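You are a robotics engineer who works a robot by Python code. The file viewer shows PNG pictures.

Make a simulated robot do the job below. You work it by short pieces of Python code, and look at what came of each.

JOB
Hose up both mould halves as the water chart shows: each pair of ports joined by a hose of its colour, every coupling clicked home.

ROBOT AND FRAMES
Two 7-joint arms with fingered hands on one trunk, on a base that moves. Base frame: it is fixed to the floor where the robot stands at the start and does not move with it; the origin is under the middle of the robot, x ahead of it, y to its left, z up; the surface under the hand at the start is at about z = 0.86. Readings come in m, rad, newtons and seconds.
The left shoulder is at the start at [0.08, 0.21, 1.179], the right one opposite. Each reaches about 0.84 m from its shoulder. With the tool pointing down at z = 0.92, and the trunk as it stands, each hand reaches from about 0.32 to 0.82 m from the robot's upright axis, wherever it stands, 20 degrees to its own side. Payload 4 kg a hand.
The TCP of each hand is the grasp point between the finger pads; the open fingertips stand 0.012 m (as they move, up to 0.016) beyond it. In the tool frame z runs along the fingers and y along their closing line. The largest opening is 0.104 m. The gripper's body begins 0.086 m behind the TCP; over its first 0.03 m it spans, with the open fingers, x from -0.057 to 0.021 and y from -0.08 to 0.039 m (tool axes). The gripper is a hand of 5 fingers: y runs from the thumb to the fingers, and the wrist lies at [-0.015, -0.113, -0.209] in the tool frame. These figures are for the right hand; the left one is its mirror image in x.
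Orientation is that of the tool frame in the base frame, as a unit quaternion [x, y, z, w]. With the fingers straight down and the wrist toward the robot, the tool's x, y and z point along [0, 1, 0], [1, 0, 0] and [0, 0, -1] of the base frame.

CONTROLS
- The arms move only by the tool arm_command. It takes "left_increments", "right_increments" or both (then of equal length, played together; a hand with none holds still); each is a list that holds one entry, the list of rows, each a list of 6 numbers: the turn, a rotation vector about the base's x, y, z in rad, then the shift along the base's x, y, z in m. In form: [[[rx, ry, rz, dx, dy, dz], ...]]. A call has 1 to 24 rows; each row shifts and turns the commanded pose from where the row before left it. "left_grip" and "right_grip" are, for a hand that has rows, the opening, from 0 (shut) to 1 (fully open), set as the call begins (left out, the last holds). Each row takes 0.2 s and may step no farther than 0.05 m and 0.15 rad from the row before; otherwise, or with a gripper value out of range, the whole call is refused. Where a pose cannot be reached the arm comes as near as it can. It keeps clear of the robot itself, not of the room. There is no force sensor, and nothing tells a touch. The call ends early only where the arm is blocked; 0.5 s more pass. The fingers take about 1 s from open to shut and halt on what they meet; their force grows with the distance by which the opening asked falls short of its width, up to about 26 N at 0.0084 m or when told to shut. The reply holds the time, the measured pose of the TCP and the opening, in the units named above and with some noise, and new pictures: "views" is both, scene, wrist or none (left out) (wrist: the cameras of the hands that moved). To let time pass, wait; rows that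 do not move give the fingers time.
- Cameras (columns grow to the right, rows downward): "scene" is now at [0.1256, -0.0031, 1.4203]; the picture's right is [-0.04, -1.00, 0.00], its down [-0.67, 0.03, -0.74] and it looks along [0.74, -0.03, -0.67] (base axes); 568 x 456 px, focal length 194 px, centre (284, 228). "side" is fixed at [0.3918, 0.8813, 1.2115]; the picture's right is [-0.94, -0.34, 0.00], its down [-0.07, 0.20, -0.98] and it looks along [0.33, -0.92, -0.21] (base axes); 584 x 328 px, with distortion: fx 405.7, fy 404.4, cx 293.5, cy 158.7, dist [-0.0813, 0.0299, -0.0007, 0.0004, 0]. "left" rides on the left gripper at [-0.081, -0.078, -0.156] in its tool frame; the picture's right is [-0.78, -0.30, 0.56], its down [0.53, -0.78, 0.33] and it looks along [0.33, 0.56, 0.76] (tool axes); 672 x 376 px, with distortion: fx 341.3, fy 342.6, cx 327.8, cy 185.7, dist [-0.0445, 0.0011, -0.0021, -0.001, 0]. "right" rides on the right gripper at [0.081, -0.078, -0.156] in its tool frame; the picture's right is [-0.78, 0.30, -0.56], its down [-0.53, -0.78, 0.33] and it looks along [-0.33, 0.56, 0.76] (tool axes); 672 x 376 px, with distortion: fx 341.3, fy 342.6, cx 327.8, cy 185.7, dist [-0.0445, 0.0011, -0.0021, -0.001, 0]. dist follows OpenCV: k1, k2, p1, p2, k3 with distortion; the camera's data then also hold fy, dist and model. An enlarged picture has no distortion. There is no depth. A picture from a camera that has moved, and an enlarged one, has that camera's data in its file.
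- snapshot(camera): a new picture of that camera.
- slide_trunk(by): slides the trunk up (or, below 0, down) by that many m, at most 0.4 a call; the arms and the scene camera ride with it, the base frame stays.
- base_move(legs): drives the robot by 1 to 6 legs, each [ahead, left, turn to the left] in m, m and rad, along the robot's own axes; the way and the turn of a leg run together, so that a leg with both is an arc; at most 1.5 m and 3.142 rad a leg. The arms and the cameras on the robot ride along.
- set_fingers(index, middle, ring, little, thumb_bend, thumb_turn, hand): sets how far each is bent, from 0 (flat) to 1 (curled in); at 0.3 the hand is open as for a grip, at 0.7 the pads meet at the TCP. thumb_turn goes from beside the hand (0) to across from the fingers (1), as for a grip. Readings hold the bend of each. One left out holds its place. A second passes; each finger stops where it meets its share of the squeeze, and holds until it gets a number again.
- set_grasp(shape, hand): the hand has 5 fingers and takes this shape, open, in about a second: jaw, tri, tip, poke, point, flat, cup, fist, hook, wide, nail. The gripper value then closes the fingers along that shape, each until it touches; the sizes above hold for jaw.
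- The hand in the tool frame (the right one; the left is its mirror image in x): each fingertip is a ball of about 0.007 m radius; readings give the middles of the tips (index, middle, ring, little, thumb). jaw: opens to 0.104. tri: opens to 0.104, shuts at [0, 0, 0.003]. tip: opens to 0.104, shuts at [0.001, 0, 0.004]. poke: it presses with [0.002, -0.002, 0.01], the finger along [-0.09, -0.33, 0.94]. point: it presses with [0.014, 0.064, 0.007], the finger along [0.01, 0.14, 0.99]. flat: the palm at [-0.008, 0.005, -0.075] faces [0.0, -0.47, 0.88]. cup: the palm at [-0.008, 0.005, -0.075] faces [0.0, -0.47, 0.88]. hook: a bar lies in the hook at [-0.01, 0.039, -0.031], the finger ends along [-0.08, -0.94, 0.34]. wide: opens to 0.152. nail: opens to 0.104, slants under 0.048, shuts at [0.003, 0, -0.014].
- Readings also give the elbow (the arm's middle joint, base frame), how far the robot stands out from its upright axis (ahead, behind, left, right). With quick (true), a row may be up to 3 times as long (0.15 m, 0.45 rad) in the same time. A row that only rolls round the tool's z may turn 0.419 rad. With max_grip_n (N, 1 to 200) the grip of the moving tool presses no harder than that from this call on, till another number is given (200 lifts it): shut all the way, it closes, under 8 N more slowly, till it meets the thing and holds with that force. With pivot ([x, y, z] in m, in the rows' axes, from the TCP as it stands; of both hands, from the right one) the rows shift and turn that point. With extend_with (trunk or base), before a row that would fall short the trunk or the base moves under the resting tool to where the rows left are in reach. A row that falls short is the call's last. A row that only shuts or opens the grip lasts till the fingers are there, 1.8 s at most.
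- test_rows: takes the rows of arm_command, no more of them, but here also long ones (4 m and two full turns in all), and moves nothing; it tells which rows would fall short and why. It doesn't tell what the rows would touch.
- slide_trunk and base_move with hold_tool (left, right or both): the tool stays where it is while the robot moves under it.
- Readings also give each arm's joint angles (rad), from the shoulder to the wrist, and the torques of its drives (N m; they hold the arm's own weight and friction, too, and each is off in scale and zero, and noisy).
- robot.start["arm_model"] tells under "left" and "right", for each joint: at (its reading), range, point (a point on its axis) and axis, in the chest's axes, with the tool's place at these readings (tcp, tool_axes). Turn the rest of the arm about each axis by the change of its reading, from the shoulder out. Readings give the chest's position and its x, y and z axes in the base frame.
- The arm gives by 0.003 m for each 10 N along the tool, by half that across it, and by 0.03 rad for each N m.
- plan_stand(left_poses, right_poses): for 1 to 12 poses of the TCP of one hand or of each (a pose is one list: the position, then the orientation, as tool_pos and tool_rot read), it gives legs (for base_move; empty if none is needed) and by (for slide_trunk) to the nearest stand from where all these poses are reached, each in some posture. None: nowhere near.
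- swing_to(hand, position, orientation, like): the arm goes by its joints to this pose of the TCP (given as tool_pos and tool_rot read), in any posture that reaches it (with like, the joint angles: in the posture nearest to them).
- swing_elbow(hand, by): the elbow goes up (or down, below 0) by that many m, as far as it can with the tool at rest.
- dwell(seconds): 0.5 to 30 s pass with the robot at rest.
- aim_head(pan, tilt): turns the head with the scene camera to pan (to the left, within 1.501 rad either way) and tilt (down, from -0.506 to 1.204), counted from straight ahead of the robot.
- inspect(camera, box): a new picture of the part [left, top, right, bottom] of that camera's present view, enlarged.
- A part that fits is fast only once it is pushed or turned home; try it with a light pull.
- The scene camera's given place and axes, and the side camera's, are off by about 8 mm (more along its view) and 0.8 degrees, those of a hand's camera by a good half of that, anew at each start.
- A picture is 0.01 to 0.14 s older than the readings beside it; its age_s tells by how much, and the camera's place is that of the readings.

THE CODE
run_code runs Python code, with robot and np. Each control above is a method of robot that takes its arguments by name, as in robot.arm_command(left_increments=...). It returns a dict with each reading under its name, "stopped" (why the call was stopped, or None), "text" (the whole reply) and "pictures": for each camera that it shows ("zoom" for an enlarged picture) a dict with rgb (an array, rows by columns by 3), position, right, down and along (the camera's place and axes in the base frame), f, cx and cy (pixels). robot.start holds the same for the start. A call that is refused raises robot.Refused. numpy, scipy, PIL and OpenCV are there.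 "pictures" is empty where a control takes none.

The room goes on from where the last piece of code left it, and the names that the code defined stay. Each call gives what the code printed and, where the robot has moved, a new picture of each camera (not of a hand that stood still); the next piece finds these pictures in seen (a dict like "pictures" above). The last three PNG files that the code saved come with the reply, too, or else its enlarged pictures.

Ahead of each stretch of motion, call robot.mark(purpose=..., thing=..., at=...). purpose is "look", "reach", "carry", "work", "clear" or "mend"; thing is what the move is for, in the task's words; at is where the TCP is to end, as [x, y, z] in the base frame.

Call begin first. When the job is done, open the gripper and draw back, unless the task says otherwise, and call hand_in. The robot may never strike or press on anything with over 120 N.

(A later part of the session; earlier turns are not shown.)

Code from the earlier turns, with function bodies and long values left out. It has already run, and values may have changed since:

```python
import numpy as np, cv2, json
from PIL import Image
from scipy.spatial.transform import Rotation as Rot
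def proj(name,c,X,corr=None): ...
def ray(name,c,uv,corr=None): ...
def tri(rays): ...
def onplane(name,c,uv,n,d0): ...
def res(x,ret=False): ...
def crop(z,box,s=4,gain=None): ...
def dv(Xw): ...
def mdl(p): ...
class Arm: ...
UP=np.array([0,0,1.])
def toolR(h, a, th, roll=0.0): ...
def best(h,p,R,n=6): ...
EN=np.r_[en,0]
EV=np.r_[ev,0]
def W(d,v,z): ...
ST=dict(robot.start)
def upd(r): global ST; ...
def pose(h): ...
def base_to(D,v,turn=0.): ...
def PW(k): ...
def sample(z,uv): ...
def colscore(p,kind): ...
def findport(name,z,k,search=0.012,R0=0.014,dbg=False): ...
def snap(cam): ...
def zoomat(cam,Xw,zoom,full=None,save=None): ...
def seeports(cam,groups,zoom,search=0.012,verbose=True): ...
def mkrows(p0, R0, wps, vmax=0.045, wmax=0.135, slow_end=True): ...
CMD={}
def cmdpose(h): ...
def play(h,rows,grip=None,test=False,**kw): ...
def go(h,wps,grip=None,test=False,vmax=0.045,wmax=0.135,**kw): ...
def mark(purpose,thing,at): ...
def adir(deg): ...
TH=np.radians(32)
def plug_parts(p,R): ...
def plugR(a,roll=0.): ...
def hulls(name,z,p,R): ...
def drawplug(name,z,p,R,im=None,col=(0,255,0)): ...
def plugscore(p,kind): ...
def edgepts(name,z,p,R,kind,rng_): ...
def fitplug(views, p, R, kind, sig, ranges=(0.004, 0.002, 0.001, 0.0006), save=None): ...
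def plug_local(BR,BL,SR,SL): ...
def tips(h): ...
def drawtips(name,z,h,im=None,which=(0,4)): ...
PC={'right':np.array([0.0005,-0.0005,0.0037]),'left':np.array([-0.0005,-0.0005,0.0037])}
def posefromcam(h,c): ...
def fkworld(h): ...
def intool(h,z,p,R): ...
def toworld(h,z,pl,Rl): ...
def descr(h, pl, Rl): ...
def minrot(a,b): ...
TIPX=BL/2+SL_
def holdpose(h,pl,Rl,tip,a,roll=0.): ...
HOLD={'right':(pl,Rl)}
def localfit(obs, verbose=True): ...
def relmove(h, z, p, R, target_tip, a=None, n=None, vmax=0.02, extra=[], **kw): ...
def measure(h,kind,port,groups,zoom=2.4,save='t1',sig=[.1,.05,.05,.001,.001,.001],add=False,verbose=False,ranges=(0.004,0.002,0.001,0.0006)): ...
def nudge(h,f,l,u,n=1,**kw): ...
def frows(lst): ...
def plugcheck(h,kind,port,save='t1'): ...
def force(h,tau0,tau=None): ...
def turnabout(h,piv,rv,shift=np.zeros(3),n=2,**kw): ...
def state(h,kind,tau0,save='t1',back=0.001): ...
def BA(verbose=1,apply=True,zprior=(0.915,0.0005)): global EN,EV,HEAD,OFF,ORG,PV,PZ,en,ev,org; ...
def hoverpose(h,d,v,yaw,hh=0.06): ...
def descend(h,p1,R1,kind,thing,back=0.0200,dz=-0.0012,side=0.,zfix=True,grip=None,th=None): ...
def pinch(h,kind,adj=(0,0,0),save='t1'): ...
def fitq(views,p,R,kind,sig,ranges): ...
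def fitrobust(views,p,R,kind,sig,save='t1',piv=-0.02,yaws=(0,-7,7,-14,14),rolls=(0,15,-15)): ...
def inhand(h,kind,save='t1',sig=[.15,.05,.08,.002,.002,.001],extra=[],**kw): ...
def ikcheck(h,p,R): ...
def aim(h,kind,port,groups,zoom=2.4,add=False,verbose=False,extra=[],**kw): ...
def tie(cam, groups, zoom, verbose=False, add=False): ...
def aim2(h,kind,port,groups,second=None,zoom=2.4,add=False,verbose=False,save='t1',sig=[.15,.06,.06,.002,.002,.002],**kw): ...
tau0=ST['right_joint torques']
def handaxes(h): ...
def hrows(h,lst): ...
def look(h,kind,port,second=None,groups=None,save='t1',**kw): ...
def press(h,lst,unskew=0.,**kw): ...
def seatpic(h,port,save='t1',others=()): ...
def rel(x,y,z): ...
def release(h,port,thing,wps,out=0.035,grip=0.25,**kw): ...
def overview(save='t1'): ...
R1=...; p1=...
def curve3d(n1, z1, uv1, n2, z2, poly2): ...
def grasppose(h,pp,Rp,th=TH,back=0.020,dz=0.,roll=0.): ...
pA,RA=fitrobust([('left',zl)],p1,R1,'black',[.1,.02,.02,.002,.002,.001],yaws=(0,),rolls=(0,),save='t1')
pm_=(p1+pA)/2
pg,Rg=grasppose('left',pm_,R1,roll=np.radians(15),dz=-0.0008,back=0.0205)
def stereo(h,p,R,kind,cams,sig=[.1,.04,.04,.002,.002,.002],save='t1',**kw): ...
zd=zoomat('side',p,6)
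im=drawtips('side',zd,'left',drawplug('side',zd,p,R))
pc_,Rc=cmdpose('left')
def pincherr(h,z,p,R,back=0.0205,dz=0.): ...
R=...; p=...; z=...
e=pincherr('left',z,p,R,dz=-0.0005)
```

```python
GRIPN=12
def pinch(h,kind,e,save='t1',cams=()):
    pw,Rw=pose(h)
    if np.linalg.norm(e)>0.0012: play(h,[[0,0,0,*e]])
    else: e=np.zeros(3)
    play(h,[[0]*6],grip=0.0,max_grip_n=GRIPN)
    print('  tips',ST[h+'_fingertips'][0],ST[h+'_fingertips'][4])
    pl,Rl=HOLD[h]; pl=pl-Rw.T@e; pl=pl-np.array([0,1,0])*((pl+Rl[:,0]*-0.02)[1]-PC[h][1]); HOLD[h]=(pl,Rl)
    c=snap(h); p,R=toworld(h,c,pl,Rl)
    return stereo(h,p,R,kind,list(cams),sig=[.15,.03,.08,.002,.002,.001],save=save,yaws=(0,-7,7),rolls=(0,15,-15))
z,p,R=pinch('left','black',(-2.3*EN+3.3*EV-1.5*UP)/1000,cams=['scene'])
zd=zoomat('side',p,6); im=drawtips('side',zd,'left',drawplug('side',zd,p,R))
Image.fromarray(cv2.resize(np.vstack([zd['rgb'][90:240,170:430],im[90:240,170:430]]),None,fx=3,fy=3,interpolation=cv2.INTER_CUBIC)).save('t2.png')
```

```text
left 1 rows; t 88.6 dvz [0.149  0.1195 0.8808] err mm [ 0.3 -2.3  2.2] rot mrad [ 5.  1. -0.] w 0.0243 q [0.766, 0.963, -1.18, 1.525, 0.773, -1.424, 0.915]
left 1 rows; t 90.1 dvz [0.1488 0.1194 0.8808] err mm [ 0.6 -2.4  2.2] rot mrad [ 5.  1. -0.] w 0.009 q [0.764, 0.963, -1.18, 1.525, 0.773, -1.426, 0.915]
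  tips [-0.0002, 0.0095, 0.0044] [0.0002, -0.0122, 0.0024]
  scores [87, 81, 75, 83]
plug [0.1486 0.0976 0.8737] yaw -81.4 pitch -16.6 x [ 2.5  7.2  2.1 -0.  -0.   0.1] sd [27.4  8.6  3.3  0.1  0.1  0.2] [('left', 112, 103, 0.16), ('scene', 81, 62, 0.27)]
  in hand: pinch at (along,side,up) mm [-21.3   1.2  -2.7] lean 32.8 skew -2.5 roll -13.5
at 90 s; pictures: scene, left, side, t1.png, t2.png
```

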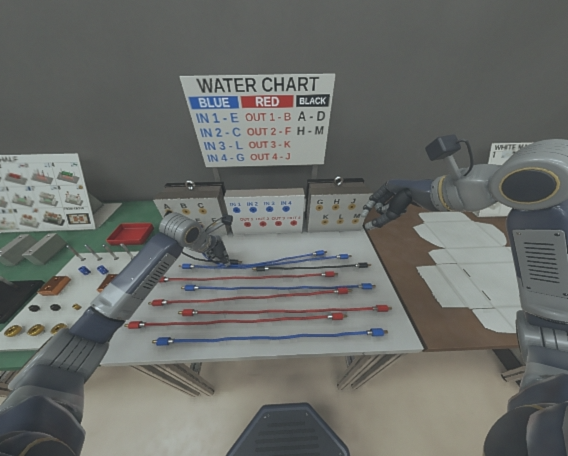

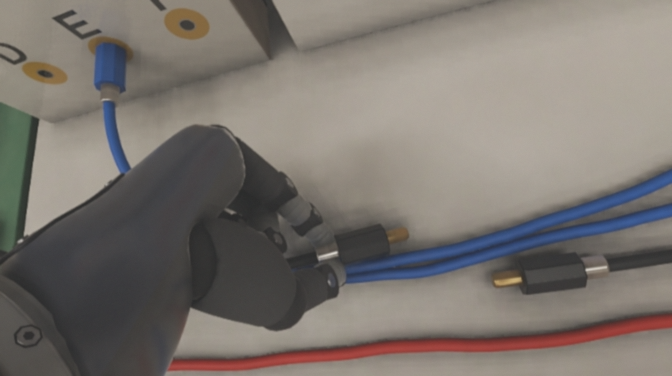

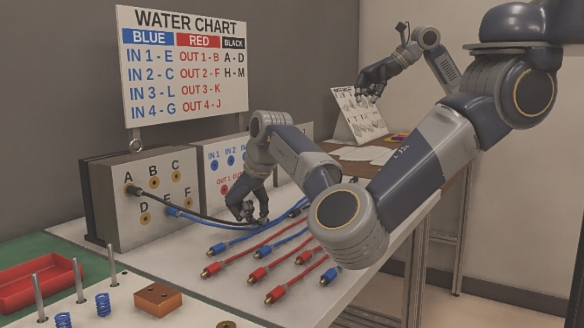

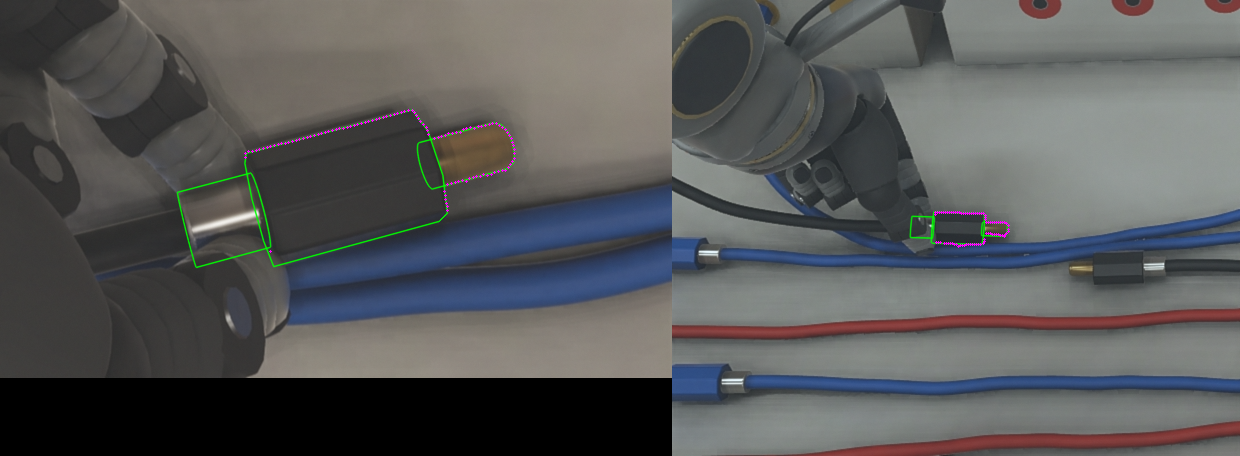

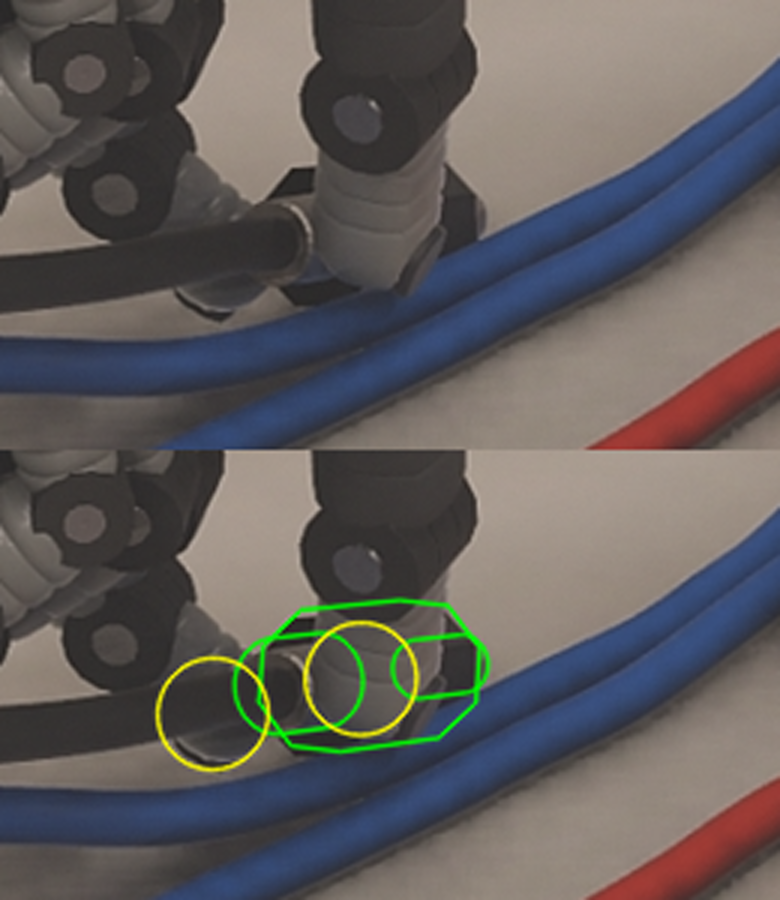

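```python
def plugpose(h,cen,yaw,roll,pitch=0.):
    a=adir(yaw)*np.cos(np.radians(pitch))+UP*np.sin(np.radians(pitch))
    return holdpose(h,*HOLD[h],cen+a*TIPX,a,np.radians(roll))
def front(h,port,s,roll): return holdpose(h,*HOLD[h],PW(port)-EN*s,EN,np.radians(roll))
p0,R0=cmdpose('left')
wps=[(p0+UP*0.025,R0),plugpose('left',W(.115,.17,.94),-48,0,-5),plugpose('left',W(.068,.272,.945),-10,-15),front('left','D',0.018,-20)]
print([ikcheck('left',*w) for w in wps])
mark('carry','black hose, right coupling to port D',wps[-1][0])
go('left',wps,test=True)
r=go('left',wps,vmax=0.03,wmax=0.12)
print(ST['left_fingertips'])
z,p,R=aim2('left','black','D',[['D'],['B','C'],['F']],[('side',[['D','B','F']],6)],yaws=(0,-7,7,-14,14),add=True)
```

```text
[(array([ 0.78,  1.05, -1.2 ,  1.53,  0.85, -1.43,  0.95]), np.float64(0.0), np.float64(0.58)), (array([ 0.93,  0.86, -1.16,  1.78,  0.36, -1.4 ,  1.39]), np.float64(0.0), np.float64(0.6)), (array([ 0.68,  0.81, -1.08,  1.54, -0.31, -1.6 ,  1.87]), np.float64(0.0), np.float64(0.4)), (array([ 0.54,  0.83, -1.04,  1.26, -0.44, -1.61,  2.03]), np.float64(0.0), np.float64(0.4))]
13 every row is in reach
left fingertips at the last pose, as now bent (base frame): [[0.876, 0.281, 0.918], [0.833, 0.261, 0.953], [0.814, 0.263, 0.95], [0.802, 0.265, 0.949], [0.87, 0.261, 0.912]]
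left 15 rows; t 93.9 dvz [0.0691 0.3033 0.918 ] err mm [ 0.7 -0.7  1.6] rot mrad [5. 5. 2.] w 0.0091 q [0.581, 0.899, -1.166, 1.271, -0.339, -1.649, 2.093]
[[-0.0007, 0.0081, 0.0035], [0.0081, -0.002, -0.058], [0.0258, -0.0054, -0.0647], [0.0366, -0.0062, -0.0701], [0.0002, -0.0122, 0.0024]]
  tie left ['D', 'B'] shift [0.4 1.5 0.2] rot [0.9 0.  0.1] res 0.2
  tie side ['D', 'B'] shift [ 0.2 -0.4 -0.2] rot [ 0.1 -0.2 -0.1] res 0.3
  scores [70, 115, 68, 117]
plug [0.046  0.3013 0.9163] yaw -0.5 pitch 2.6 x [10.6 -0.6 -0.6 -0.  -0.  -0. ] sd [23.3  4.6  2.5  0.1  0.   0.1] [('left', 164, 158, 0.27), ('side', 95, 73, 0.27)]
  in hand: pinch at (along,side,up) mm [-21.8   1.5  -1.2] lean 30.0 skew -2.0 roll -3.7
  TIP - PORT (fwd,left,up) mm [-17.92  -1.02   2.33]
at 94 s; pictures: scene, left, side, t1.png
```

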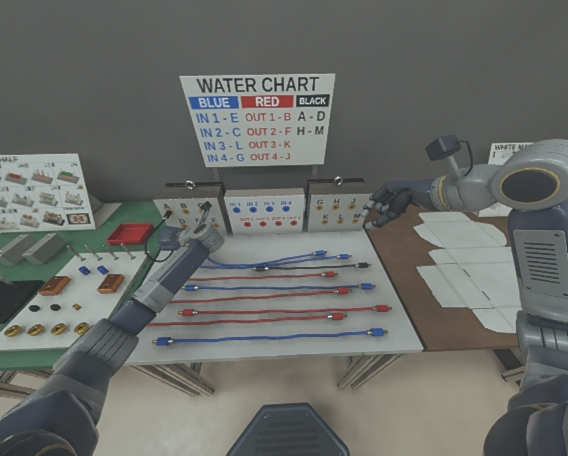

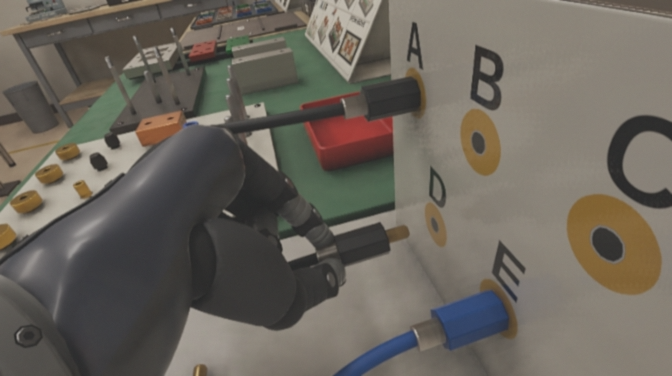

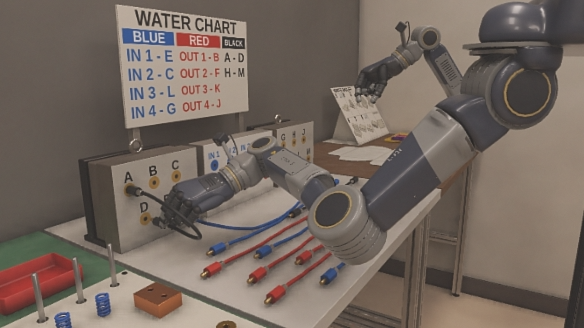

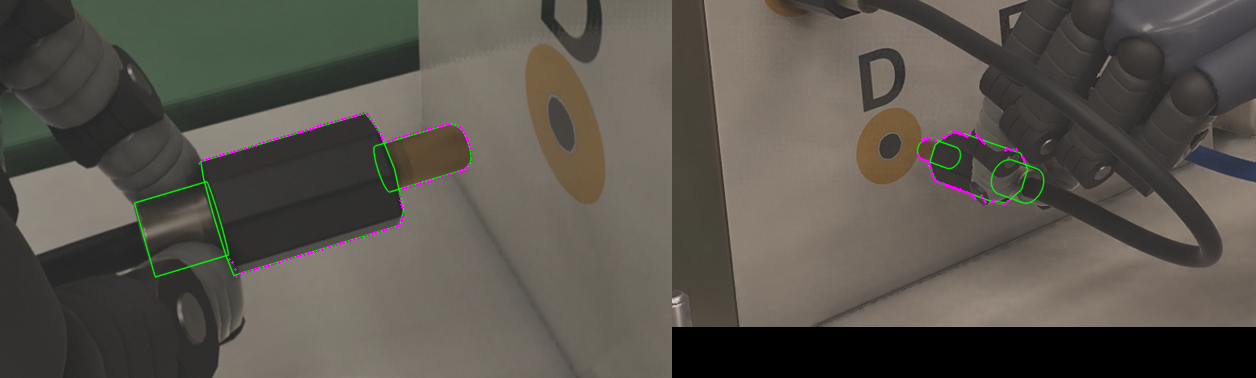

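```python
G_=[['D'],['B','C'],['F']]; S_=[('side',[['D','B','F']],6)]
mark('work','black coupling into port D',cmdpose('left')[0]+EN*0.035)
r=play('left',relmove('left',z,p,R,PW('D')-EN*0.003,vmax=0.008))
z,p,R=aim2('left','black','D',G_,S_)
def tiperr(p,R,port): return np.array([EN,EV,UP])@(p+R[:,0]*TIPX-PW(port))*1000
def enter(h,kind,port,z,p,R,G_,S_,gain=0.8,depth=9.5):
    global tau0
    tau0=ST[h+'_joint torques']; e=tiperr(p,R,port); tot=depth-e[0]; f0=min(1.5,max(0,-e[0]-1.0)); s=(tot-f0)/3
    play(h,frows([(f0,-e[1]*gain,-e[2]*gain),(s*.8,0,0),(s*1.1,0,0),(s*1.1,0,0)]))
    return look(h,kind,port,S_,G_)
e=tiperr(p,R,'D')
if np.hypot(e[1],e[2])<2.2: z,p,R=enter('left','black','D',z,p,R,G_,S_)
```

```text
left 2 rows; t 94.8 dvz [0.0556 0.3021 0.9186] err mm [-0.8 -2.4  2.2] rot mrad [-2.  3. -4.] w 0.008 q [0.524, 0.944, -1.127, 1.187, -0.295, -1.646, 2.063]
  tie left ['D', 'B', 'C'] shift [ 1.8  1.6 -0.1] rot [0.5 0.8 1.2] res 0.3
  tie side ['D', 'B'] shift [ 0.1 -0.2 -0.2] rot [ 0.5 -0.6 -0.2] res 0.3
  scores [84, 81, 59, 131]
plug [0.0324 0.2992 0.9166] yaw -3.7 pitch 1.9 x [ 0.3  0.1  0.   0.  -0.   0. ] sd [18.7  6.2  2.5  0.   0.   0.1] [('left', 168, 149, 0.15), ('side', 84, 59, 0.59)]
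  in hand: pinch at (along,side,up) mm [-22.6   1.1  -1.1] lean 27.0 skew -4.7 roll -5.9
  TIP - PORT (fwd,left,up) mm [-4.38 -4.66  2.28]
at 95 s; pictures: scene, left, side, t1.png
```

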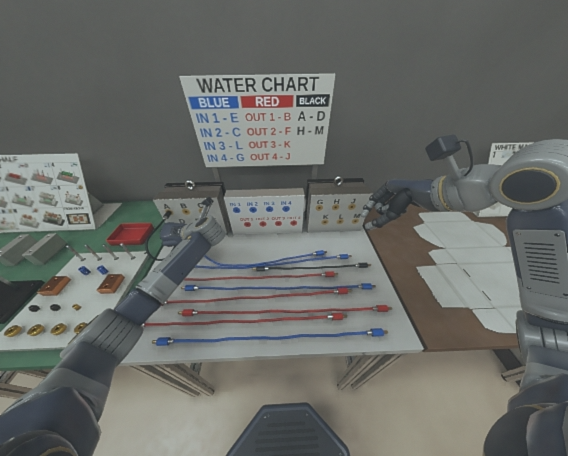

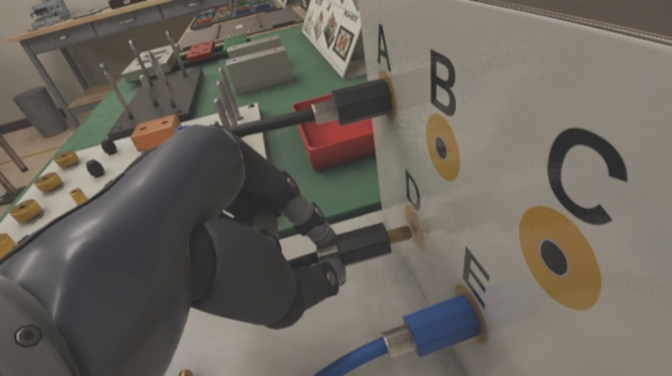

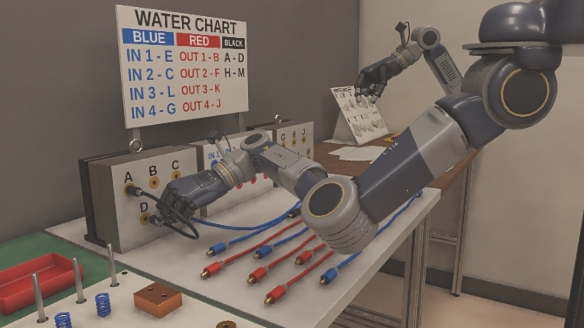

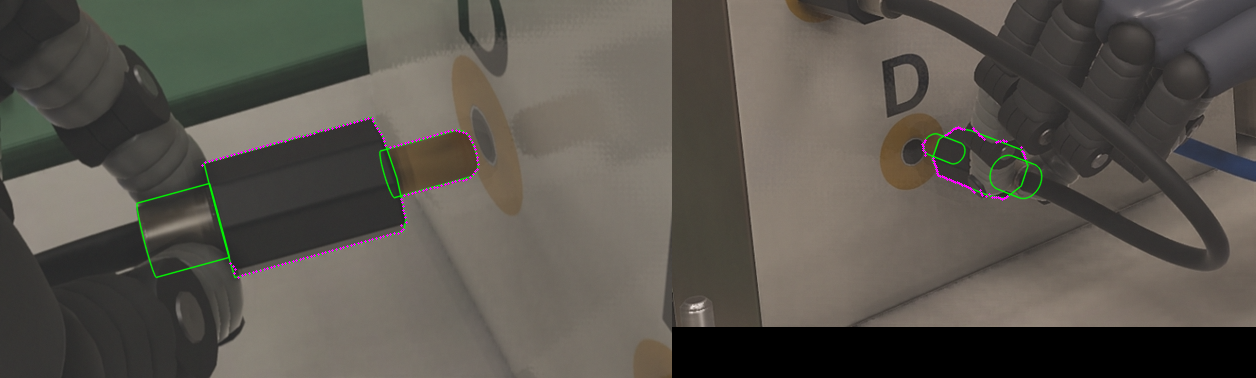

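```python
r=play('left',relmove('left',z,p,R,PW('D')-EN*0.0025+EV*0.0003,vmax=0.012))
z,p,R=aim2('left','black','D',G_,S_)
e=tiperr(p,R,'D')
if np.hypot(e[1],e[2])<2.0: z,p,R=enter('left','black','D',z,p,R,G_,S_)
```

```text
left 1 rows; t 95.5 dvz [0.0531 0.3027 0.9179] err mm [-0.  -3.4  2. ] rot mrad [ 1.  2. -2.] w 0.008 q [0.461, 0.979, -1.094, 1.098, -0.279, -1.693, 2.073]
  tie left ['B'] shift [ 1.8 -0.1  0.5] rot [0. 0. 0.] res 0.0
  tie side ['D', 'B'] shift [ 0.1 -0.2 -0.2] rot [ 0.3 -0.3 -0.1] res 0.2
  scores [82, 75, 69, 135]
plug [0.03   0.3021 0.9152] yaw -0.0 pitch 0.2 x [ 1.2 -0.4 -0.1  0.   0.  -0. ] sd [14.6  5.4  2.2  0.   0.   0.1] [('left', 164, 162, 0.09), ('side', 85, 50, 0.81)]
  in hand: pinch at (along,side,up) mm [-22.4   1.3  -2.2] lean 26.8 skew -4.7 roll -7.5
  TIP - PORT (fwd,left,up) mm [-1.93  0.05  0.15]
left 4 rows; t 96.7 dvz [0.0432 0.3048 0.917 ] err mm [-1.6 -1.2  1.3] rot mrad [1. 5. 1.] w 0.008 q [0.428, 1.0, -1.079, 1.028, -0.271, -1.663, 2.082]
  F fwd,thumbward,handward 4.3 0.2 -0.8 idx [-0.0028, 0.0081, 0.0046] thumb [0.001, -0.012, 0.0014]
  tie left ['B'] shift [1.3 0.1 0.6] rot [0. 0. 0.] res 0.0
  tie side ['D', 'B'] shift [ 0.1 -0.3 -0.2] rot [ 0.2 -0.3 -0.1] res 0.2
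  scores [104, 102, 67, 64]
plug [0.0206 0.3049 0.913 ] yaw -1.9 pitch 2.7 x [  4.5 -16.5  -1.1   0.1  -0.    0.2] sd [ 6.7 13.3  2.5  0.1  0.   0.2] [('left', 140, 110, 0.15), ('side', 26, 17, 0.6)]
  in hand: pinch at (along,side,up) mm [-21.8   0.4  -2. ] lean 23.7 skew -5.7 roll -20.0
  TIP - PORT (fwd,left,up) mm [ 7.48  1.98 -0.93]
  rear is off (thumbward,handward) deg -0.8 -3.2
at 97 s; pictures: scene, left, side, t1.png
```

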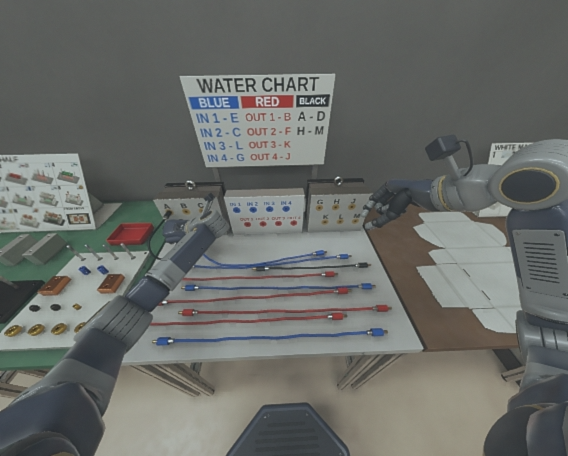

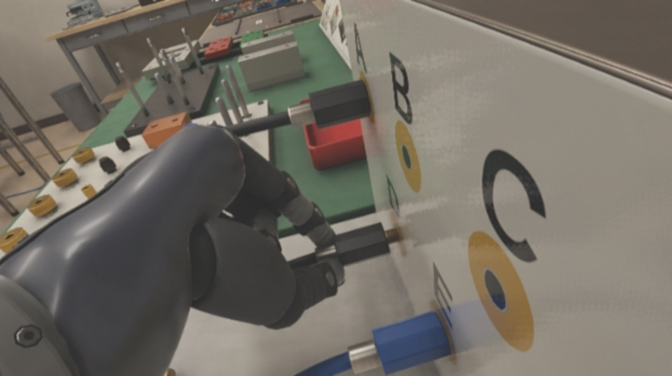

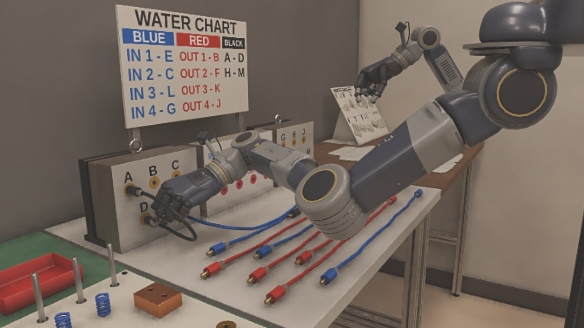

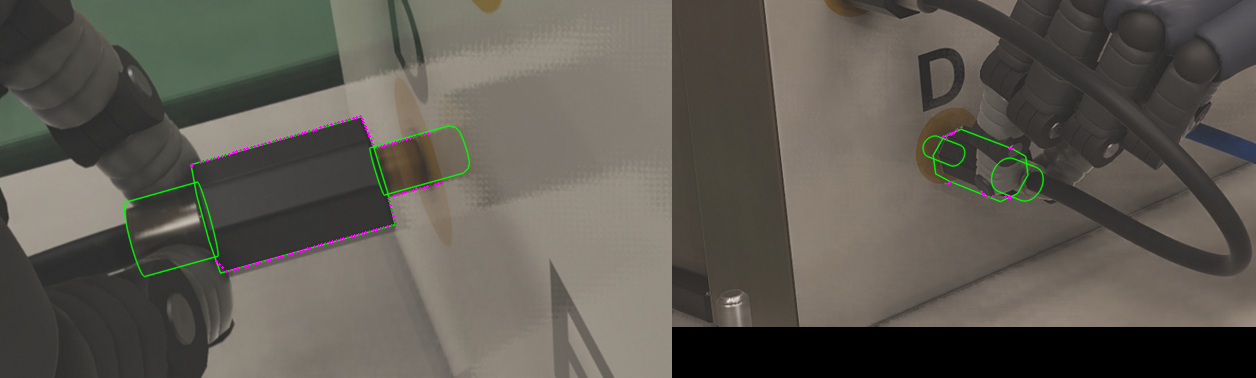

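```python
print('camera',dv(z['position']))
r=press('left',[(3.5,1.5,0.3),(3.5,2,0.3),(3,2,0.2),(3,1.2,0),(2.5,0.8,0)],unskew=6)
seatpic('left','D',others=['side'])
```

```text
camera [0.0358 0.1734 1.0519]
left 5 rows; t 97.9 dvz [0.0355 0.3024 0.9179] err mm [-9.4  3.5  3.9] rot mrad [ 5.  5. 24.] w 0.0079 q [0.433, 1.028, -1.108, 1.011, -0.222, -1.607, 2.021]
  F fwd,thumbward,handward 21.7 4.4 -1.7 idx [-0.0021, 0.0088, 0.0038] thumb [0.0013, -0.0115, 0.0023]
at 98 s; pictures: scene, left, side, t1.png
```

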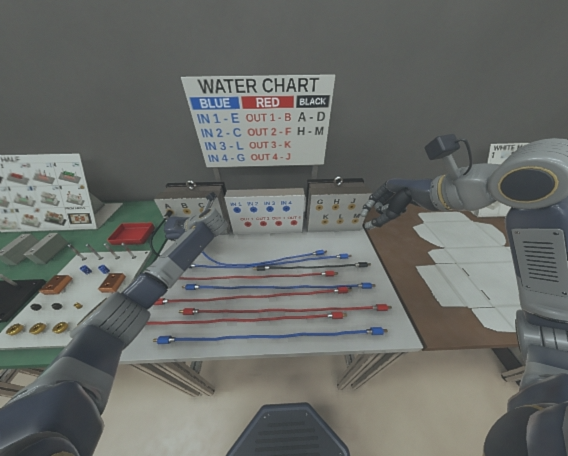

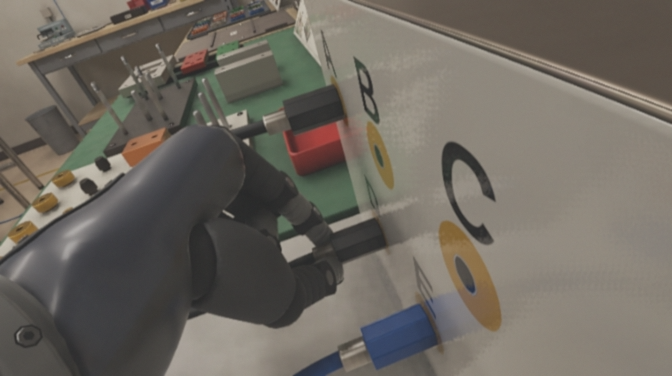

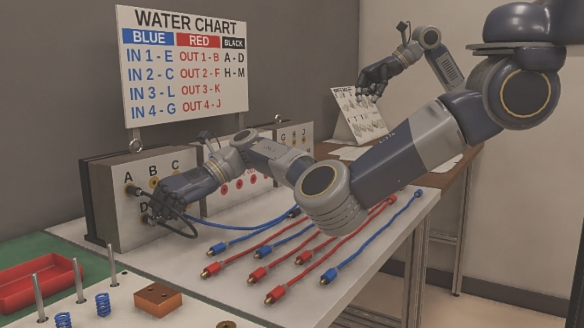

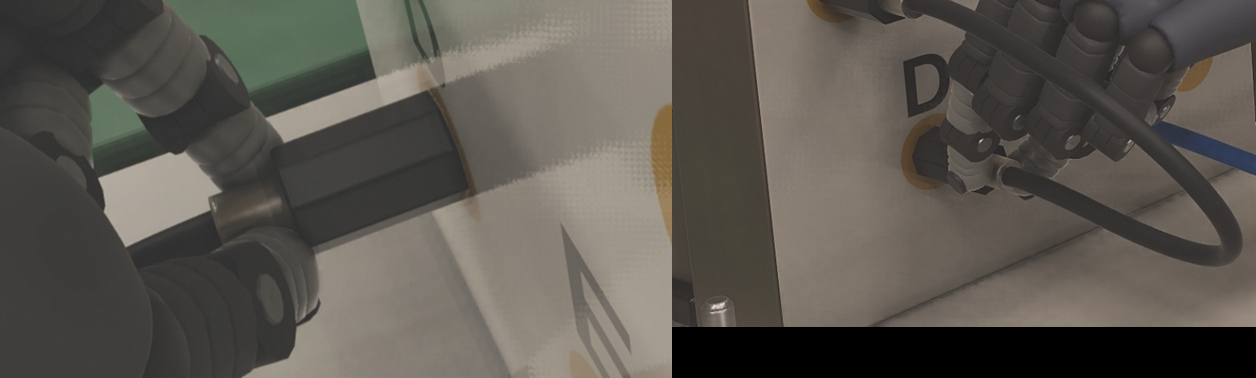

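```python
def pull(h,port,thing,back=15.5,lat=6.5,others=()):
    mark('work','light pull on the '+thing,cmdpose(h)[0]-EN*back/1000)
    press(h,[(-back*.36,-lat*.6,0),(-back*.34,-lat*.4,0),(-back*.3,0,0)]); seatpic(h,port,others=others)
pull('left','D','black coupling in D',others=['side'])
ZP=0.8694
def locate(kind,d,v,yaw,cams=('scene',),save='t2',rng=(0.012,0.006,0.003,0.0015,0.0007)):
    p=W(d,v,ZP); views=[(c,zoomat(c,p,6 if c in('scene','side') else 4)) for c in cams]
    return fitplug(views,p,plugR(adir(yaw)),kind,[.05,.005,.15,.015,.015,.0003],ranges=rng,save=save)
sc=snap('scene'); print(dv(onplane('scene',sc,(320,253),[0,0,1],ZP)))
q=dv(onplane('scene',sc,(320,253),[0,0,1],ZP))
p1,R1=locate('blue',q[0],q[1],-85,('scene','right'))
```

```text
left 3 rows; t 98.8 dvz [0.0374 0.3036 0.9173] err mm [ 4.2 -1.4  1.1] rot mrad [ 5. -1. -3.] w 0.0077 q [0.487, 0.998, -1.119, 1.096, -0.237, -1.609, 1.998]
  F fwd,thumbward,handward -3.9 1.5 -0.4 idx [-0.0025, 0.0091, 0.0042] thumb [-0.002, -0.0122, 0.0029]
[ 0.118  -0.2083  0.8694]
plug [ 0.1189 -0.2064  0.8696] yaw -80.9 pitch -0.1 x [-61.2  -0.1  71.   -1.9  -0.7   0.2] sd [45.   4.9  5.7  0.1  0.2  0.3] [('scene', 81, 19, 1.96), ('right', 149, 108, 0.35)]
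at 99 s; pictures: scene, right, left, side, t1.png, t2.png
```

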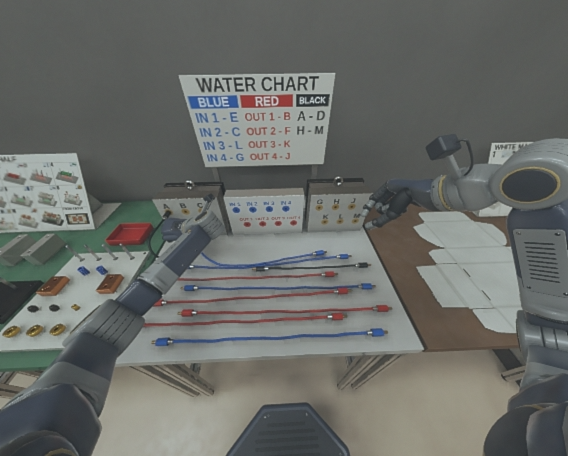

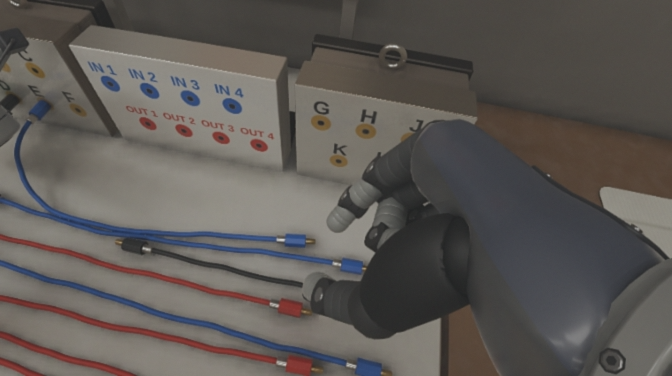

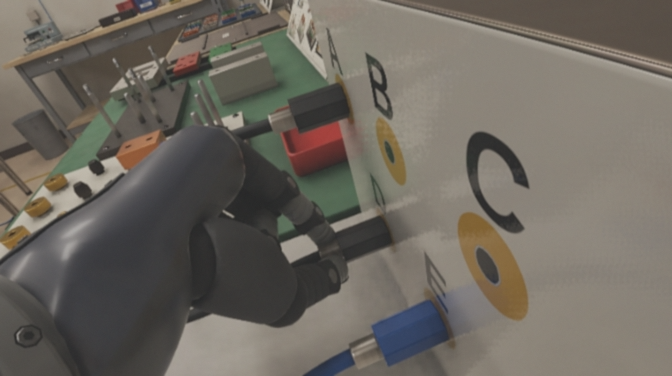

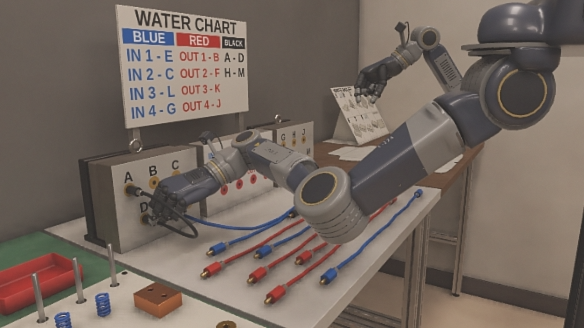

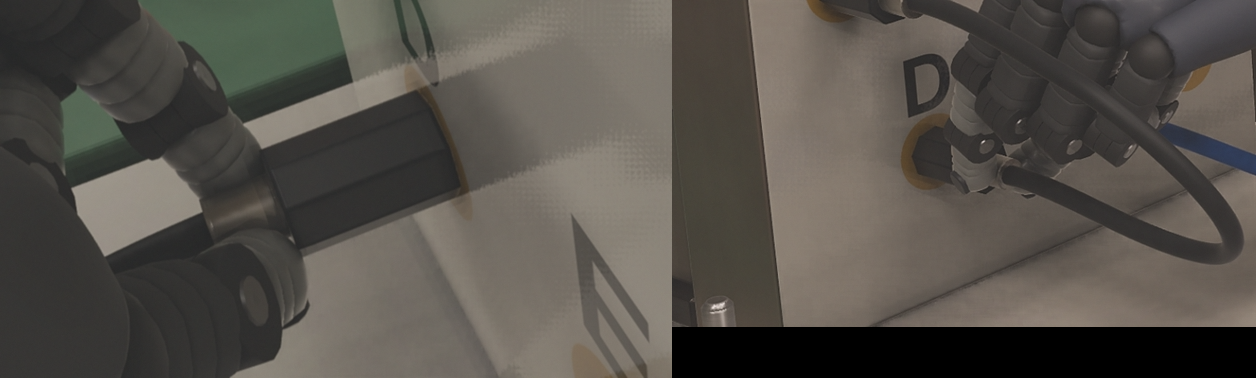

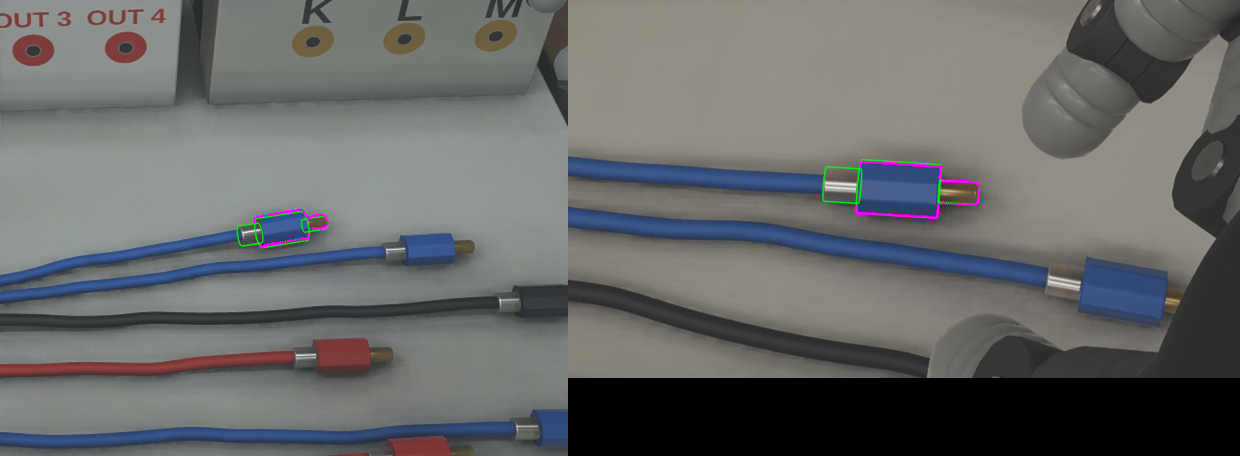

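```python
pg,Rg=grasppose('left',p1,R1,roll=np.radians(8))
ph=pg+UP*0.05-R1[:,0]*0.008+EN*0.004
wps=[(W(.10,.21,1.0),toolR('left',adir(-20),TH,np.radians(-8))),(W(.12,-.02,.98),toolR('left',adir(-62),TH)),(ph,Rg)]
print([ikcheck('left',*w) for w in wps])
def release(h,thing,wps,nxt=None,out=0.035,grip=0.23,vmax=0.042,back=0.012):
    et,eu=handaxes(h); p0,R0=cmdpose(h)
    mark('clear',thing,p0+eu*out)
    a=np.array(hrows(h,[(3,0,0),(0,0,0)])); p1=p0+a[:,3:].sum(0)
    play(h,a,grip=grip)
    if nxt: mark('reach',nxt,wps[-1][0])
    return play(h,mkrows(p1,R0,[(p1+eu*out-EN*back,R0)]+list(wps),vmax))
r=release('left','black coupling in port D',wps,'right coupling of the blue hose')
zl=zoomat('left',p1,3.6); zs=zoomat('scene',p1,6)
pA,RA=fitplug([('left',zl),('scene',zs)],p1,R1,'blue',[.05,.005,.05,.003,.003,.0005],save='t1')
```

```text
[(array([ 0.63,  0.91, -0.99,  1.7 , -0.05, -1.71,  1.71]), np.float64(0.0), np.float64(0.3)), (array([ 0.41,  0.94, -1.06,  1.7 ,  0.35, -1.45,  1.52]), np.float64(0.0), np.float64(0.56)), (array([ 0.05,  1.01, -1.03,  1.27,  0.56, -1.18,  1.36]), np.float64(0.0), np.float64(0.82))]
left 2 rows; t 99.7 dvz [0.0385 0.3037 0.9175] err mm [ 0.1 -1.3  1.3] rot mrad [ 4.  1. -0.] w 0.026 q [0.48, 1.002, -1.117, 1.086, -0.234, -1.607, 1.998]
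left 15 rows; t 103.3 dvz [ 0.1215 -0.1789  0.9239] err mm [-2.7 -2.6  1.4] rot mrad [ 2. -2.  2.] w 0.0272 q [0.042, 1.012, -1.021, 1.288, 0.55, -1.199, 1.372]
plug [ 0.1185 -0.2044  0.8705] yaw -80.4 pitch -0.2 x [ 6.5  0.3  9.9 -2.   0.6  0.9] sd [18.5  4.5  2.5  0.1  0.1  0.2] [('left', 159, 145, 0.17), ('scene', 74, 58, 0.42)]
at 103 s; pictures: scene, left, side, t1.png
```

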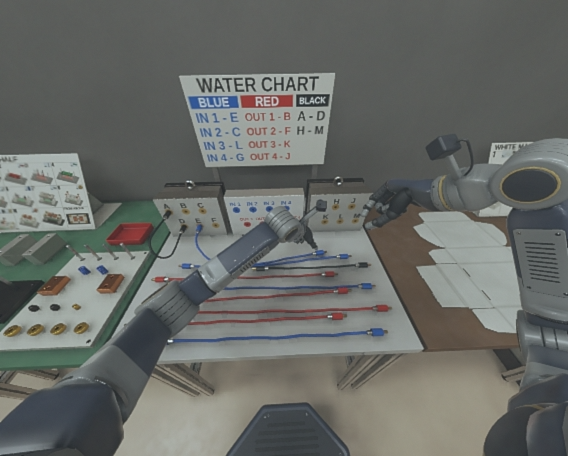

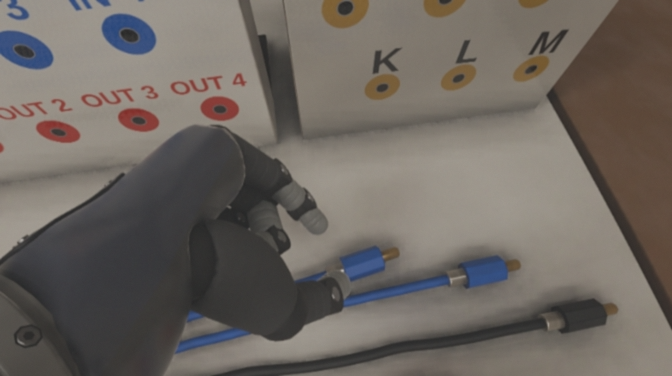

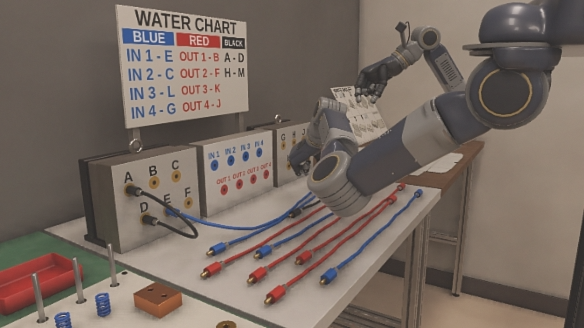

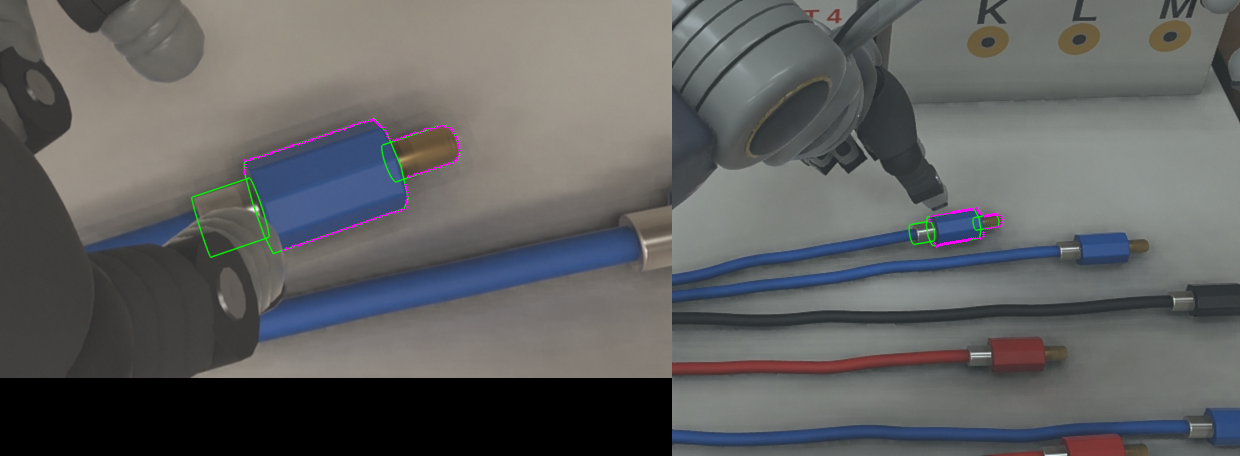

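```python
def addbias(h,f,l,u):
    pc_,Rc=cmdpose(h); CMD[h]=(pc_+(f*EN+l*EV+u*UP)/1000,Rc)
addbias('left',-0.4,-2.0,1.7)
def absorb(h,k=0.25):
    pc_,Rc=cmdpose(h); pm,Rm=pose(h); e=pm-pc_; n=np.linalg.norm(e)
    if n>0.003: e*=0.003/n
    CMD[h]=(pc_+k*e,Rot.from_rotvec(k*Rot.from_matrix(Rm@Rc.T).as_rotvec()).as_matrix()@Rc)
def fingerside(h,R):
    s=np.cross(UP,R[:,0]); s/=np.linalg.norm(s); return -s if h=='right' else s
pm_=(p1+pA)/2; pm_[2]=ZP; Rm_=plugR(RA[:,0]*[1,1,0])
pg,Rg=grasppose('left',pm_,Rm_,roll=np.radians(7),back=0.021,dz=0.0012); fs=fingerside('left',Rm_)
r=go('left',[(pg+UP*0.025+fs*0.0035,Rg),(pg+UP*0.0065+fs*0.004,Rg)],vmax=0.016); absorb('left')
z,p,R=stereo('left',pm_,Rm_,'blue',['scene'],sig=[.05,.01,.05,.002,.002,.0007])
print('need',(np.array([EN,EV,UP])@pincherr('left',z,p,R,0.021,0.001)*1000).round(1))
```

```text
left 4 rows; t 104.5 dvz [ 0.1191 -0.1821  0.8786] err mm [-1.2 -0.5 -1.3] rot mrad [ 2.  3. -1.] w 0.0272 q [0.031, 0.944, -1.061, 1.227, 0.482, -1.087, 1.391]
  scores [128, 130]
plug [ 0.1176 -0.2058  0.8698] yaw -80.4 pitch 0.1 x [-3.5  0.  -0.  -0.  -0.   0. ] sd [26.5  7.   3.1  0.1  0.1  0.2] [('left', 167, 153, 0.21), ('scene', 69, 58, 0.32)]
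  in hand: pinch at (along,side,up) mm [-22.1   2.1   8. ] lean 31.6 skew 0.0 roll -1.3
need [-2.7 -1.6 -6.7]
at 105 s; pictures: scene, left, side, t1.png
```

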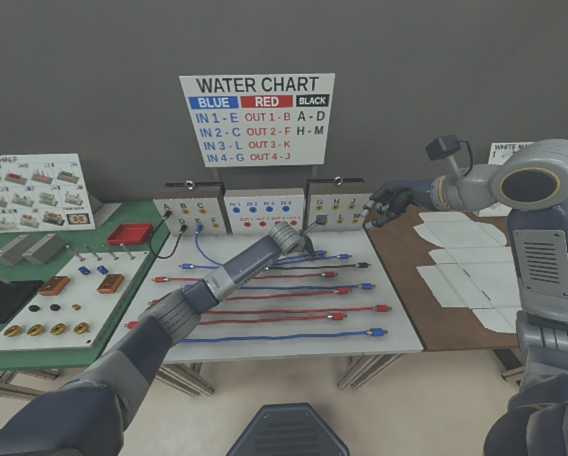

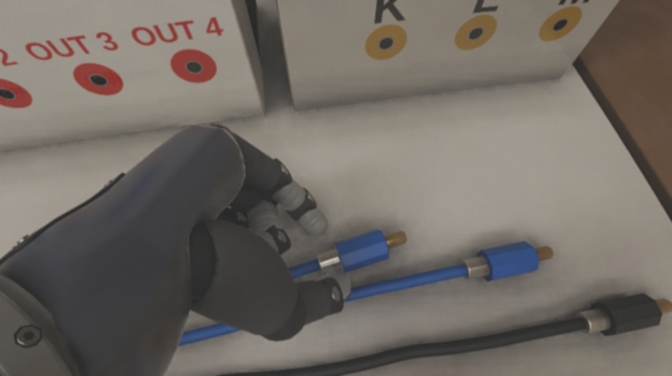

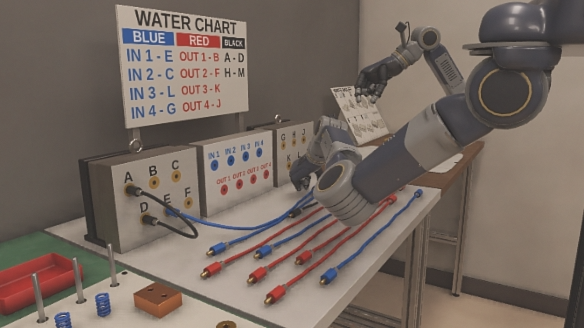

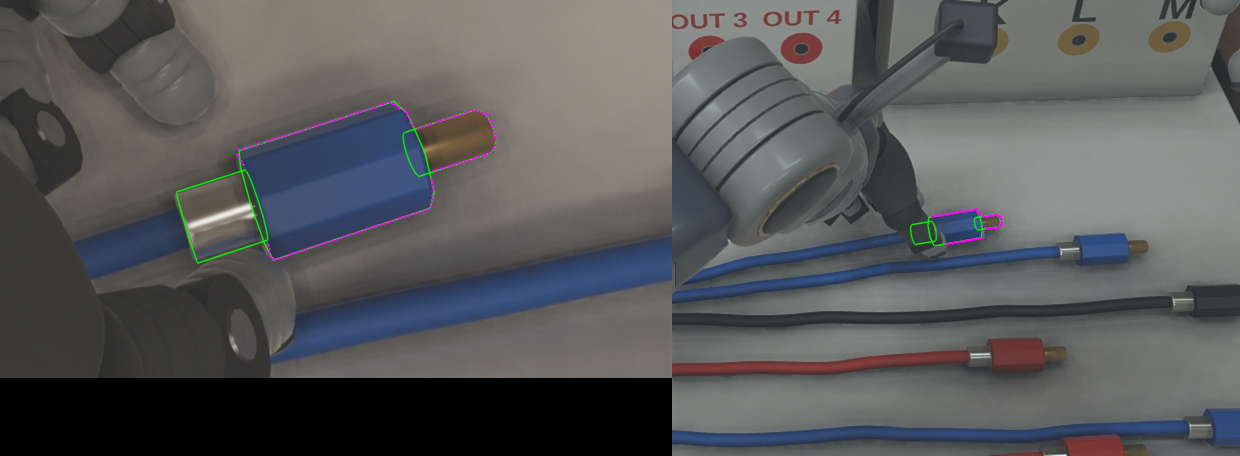

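```python
def finish_pick(h,kind,z,p,R,side=0.,back=0.0205,dz=0.0012,cams=('scene',)):
    e=pincherr(h,z,p,R,back,dz); fs=fingerside(h,R); e=e+fs*side; ez=UP*e[2]; eh=e-ez
    _,Rw=pose(h)
    play(h,[[0,0,0,*(eh*0.7+ez*0.35)],[0,0,0,*(eh*0.3+ez*0.65)]])
    t0=np.array(ST[h+'_joint torques'])
    play(h,[[0]*6],grip=0.0,max_grip_n=GRIPN)
    print('  tips',ST[h+'_fingertips'][0],ST[h+'_fingertips'][4],'tq',t0,ST[h+'_joint torques'])
    pl,Rl=HOLD[h]; pl=pl-Rw.T@e; pl=pl-np.array([0,1,0])*((pl+Rl[:,0]*-0.02)[1]-PC[h][1]); HOLD[h]=(pl,Rl)
    c=snap(h); p,R=toworld(h,c,pl,Rl)
    return stereo(h,p,R,kind,list(cams),sig=[.15,.02,.08,.002,.002,.001],yaws=(0,-7,7),rolls=(0,15,-15))
z,p,R=finish_pick('left','blue',z,p,R,side=0.008)
```

```text
left 2 rows; t 105.2 dvz [ 0.1132 -0.1826  0.8747] err mm [-0.4 -0.2  1.6] rot mrad [ 5.  4. -3.] w 0.0271 q [0.023, 0.948, -1.056, 1.19, 0.489, -1.063, 1.375]
left 1 rows; t 106.6 dvz [ 0.1115 -0.1832  0.872 ] err mm [ 1.3 -0.8 -1.1] rot mrad [ 6.  4. -0.] w 0.0116 q [0.023, 0.946, -1.056, 1.19, 0.487, -1.061, 1.377]
  tips [-0.0007, 0.0088, 0.0032] [-0.0008, -0.0125, 0.0019] tq [ 0.67 17.18  3.76  5.58 -0.52  0.84  0.03] [0.97, 16.91, 3.82, 6.28, -0.57, 0.88, 0.05]
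  scores [126, 126, 126, 127]
plug [ 0.11   -0.2061  0.8695] yaw -81.6 pitch -0.1 x [13.6  0.1  0.1  0.   0.  -0. ] sd [24.1  7.6  4.2  0.1  0.1  0.2] [('left', 159, 154, 0.24), ('scene', 74, 73, 0.19)]
  in hand: pinch at (along,side,up) mm [-21.4   1.1   0.7] lean 32.0 skew -1.1 roll 3.9
at 107 s; pictures: scene, left, side, t1.png
```

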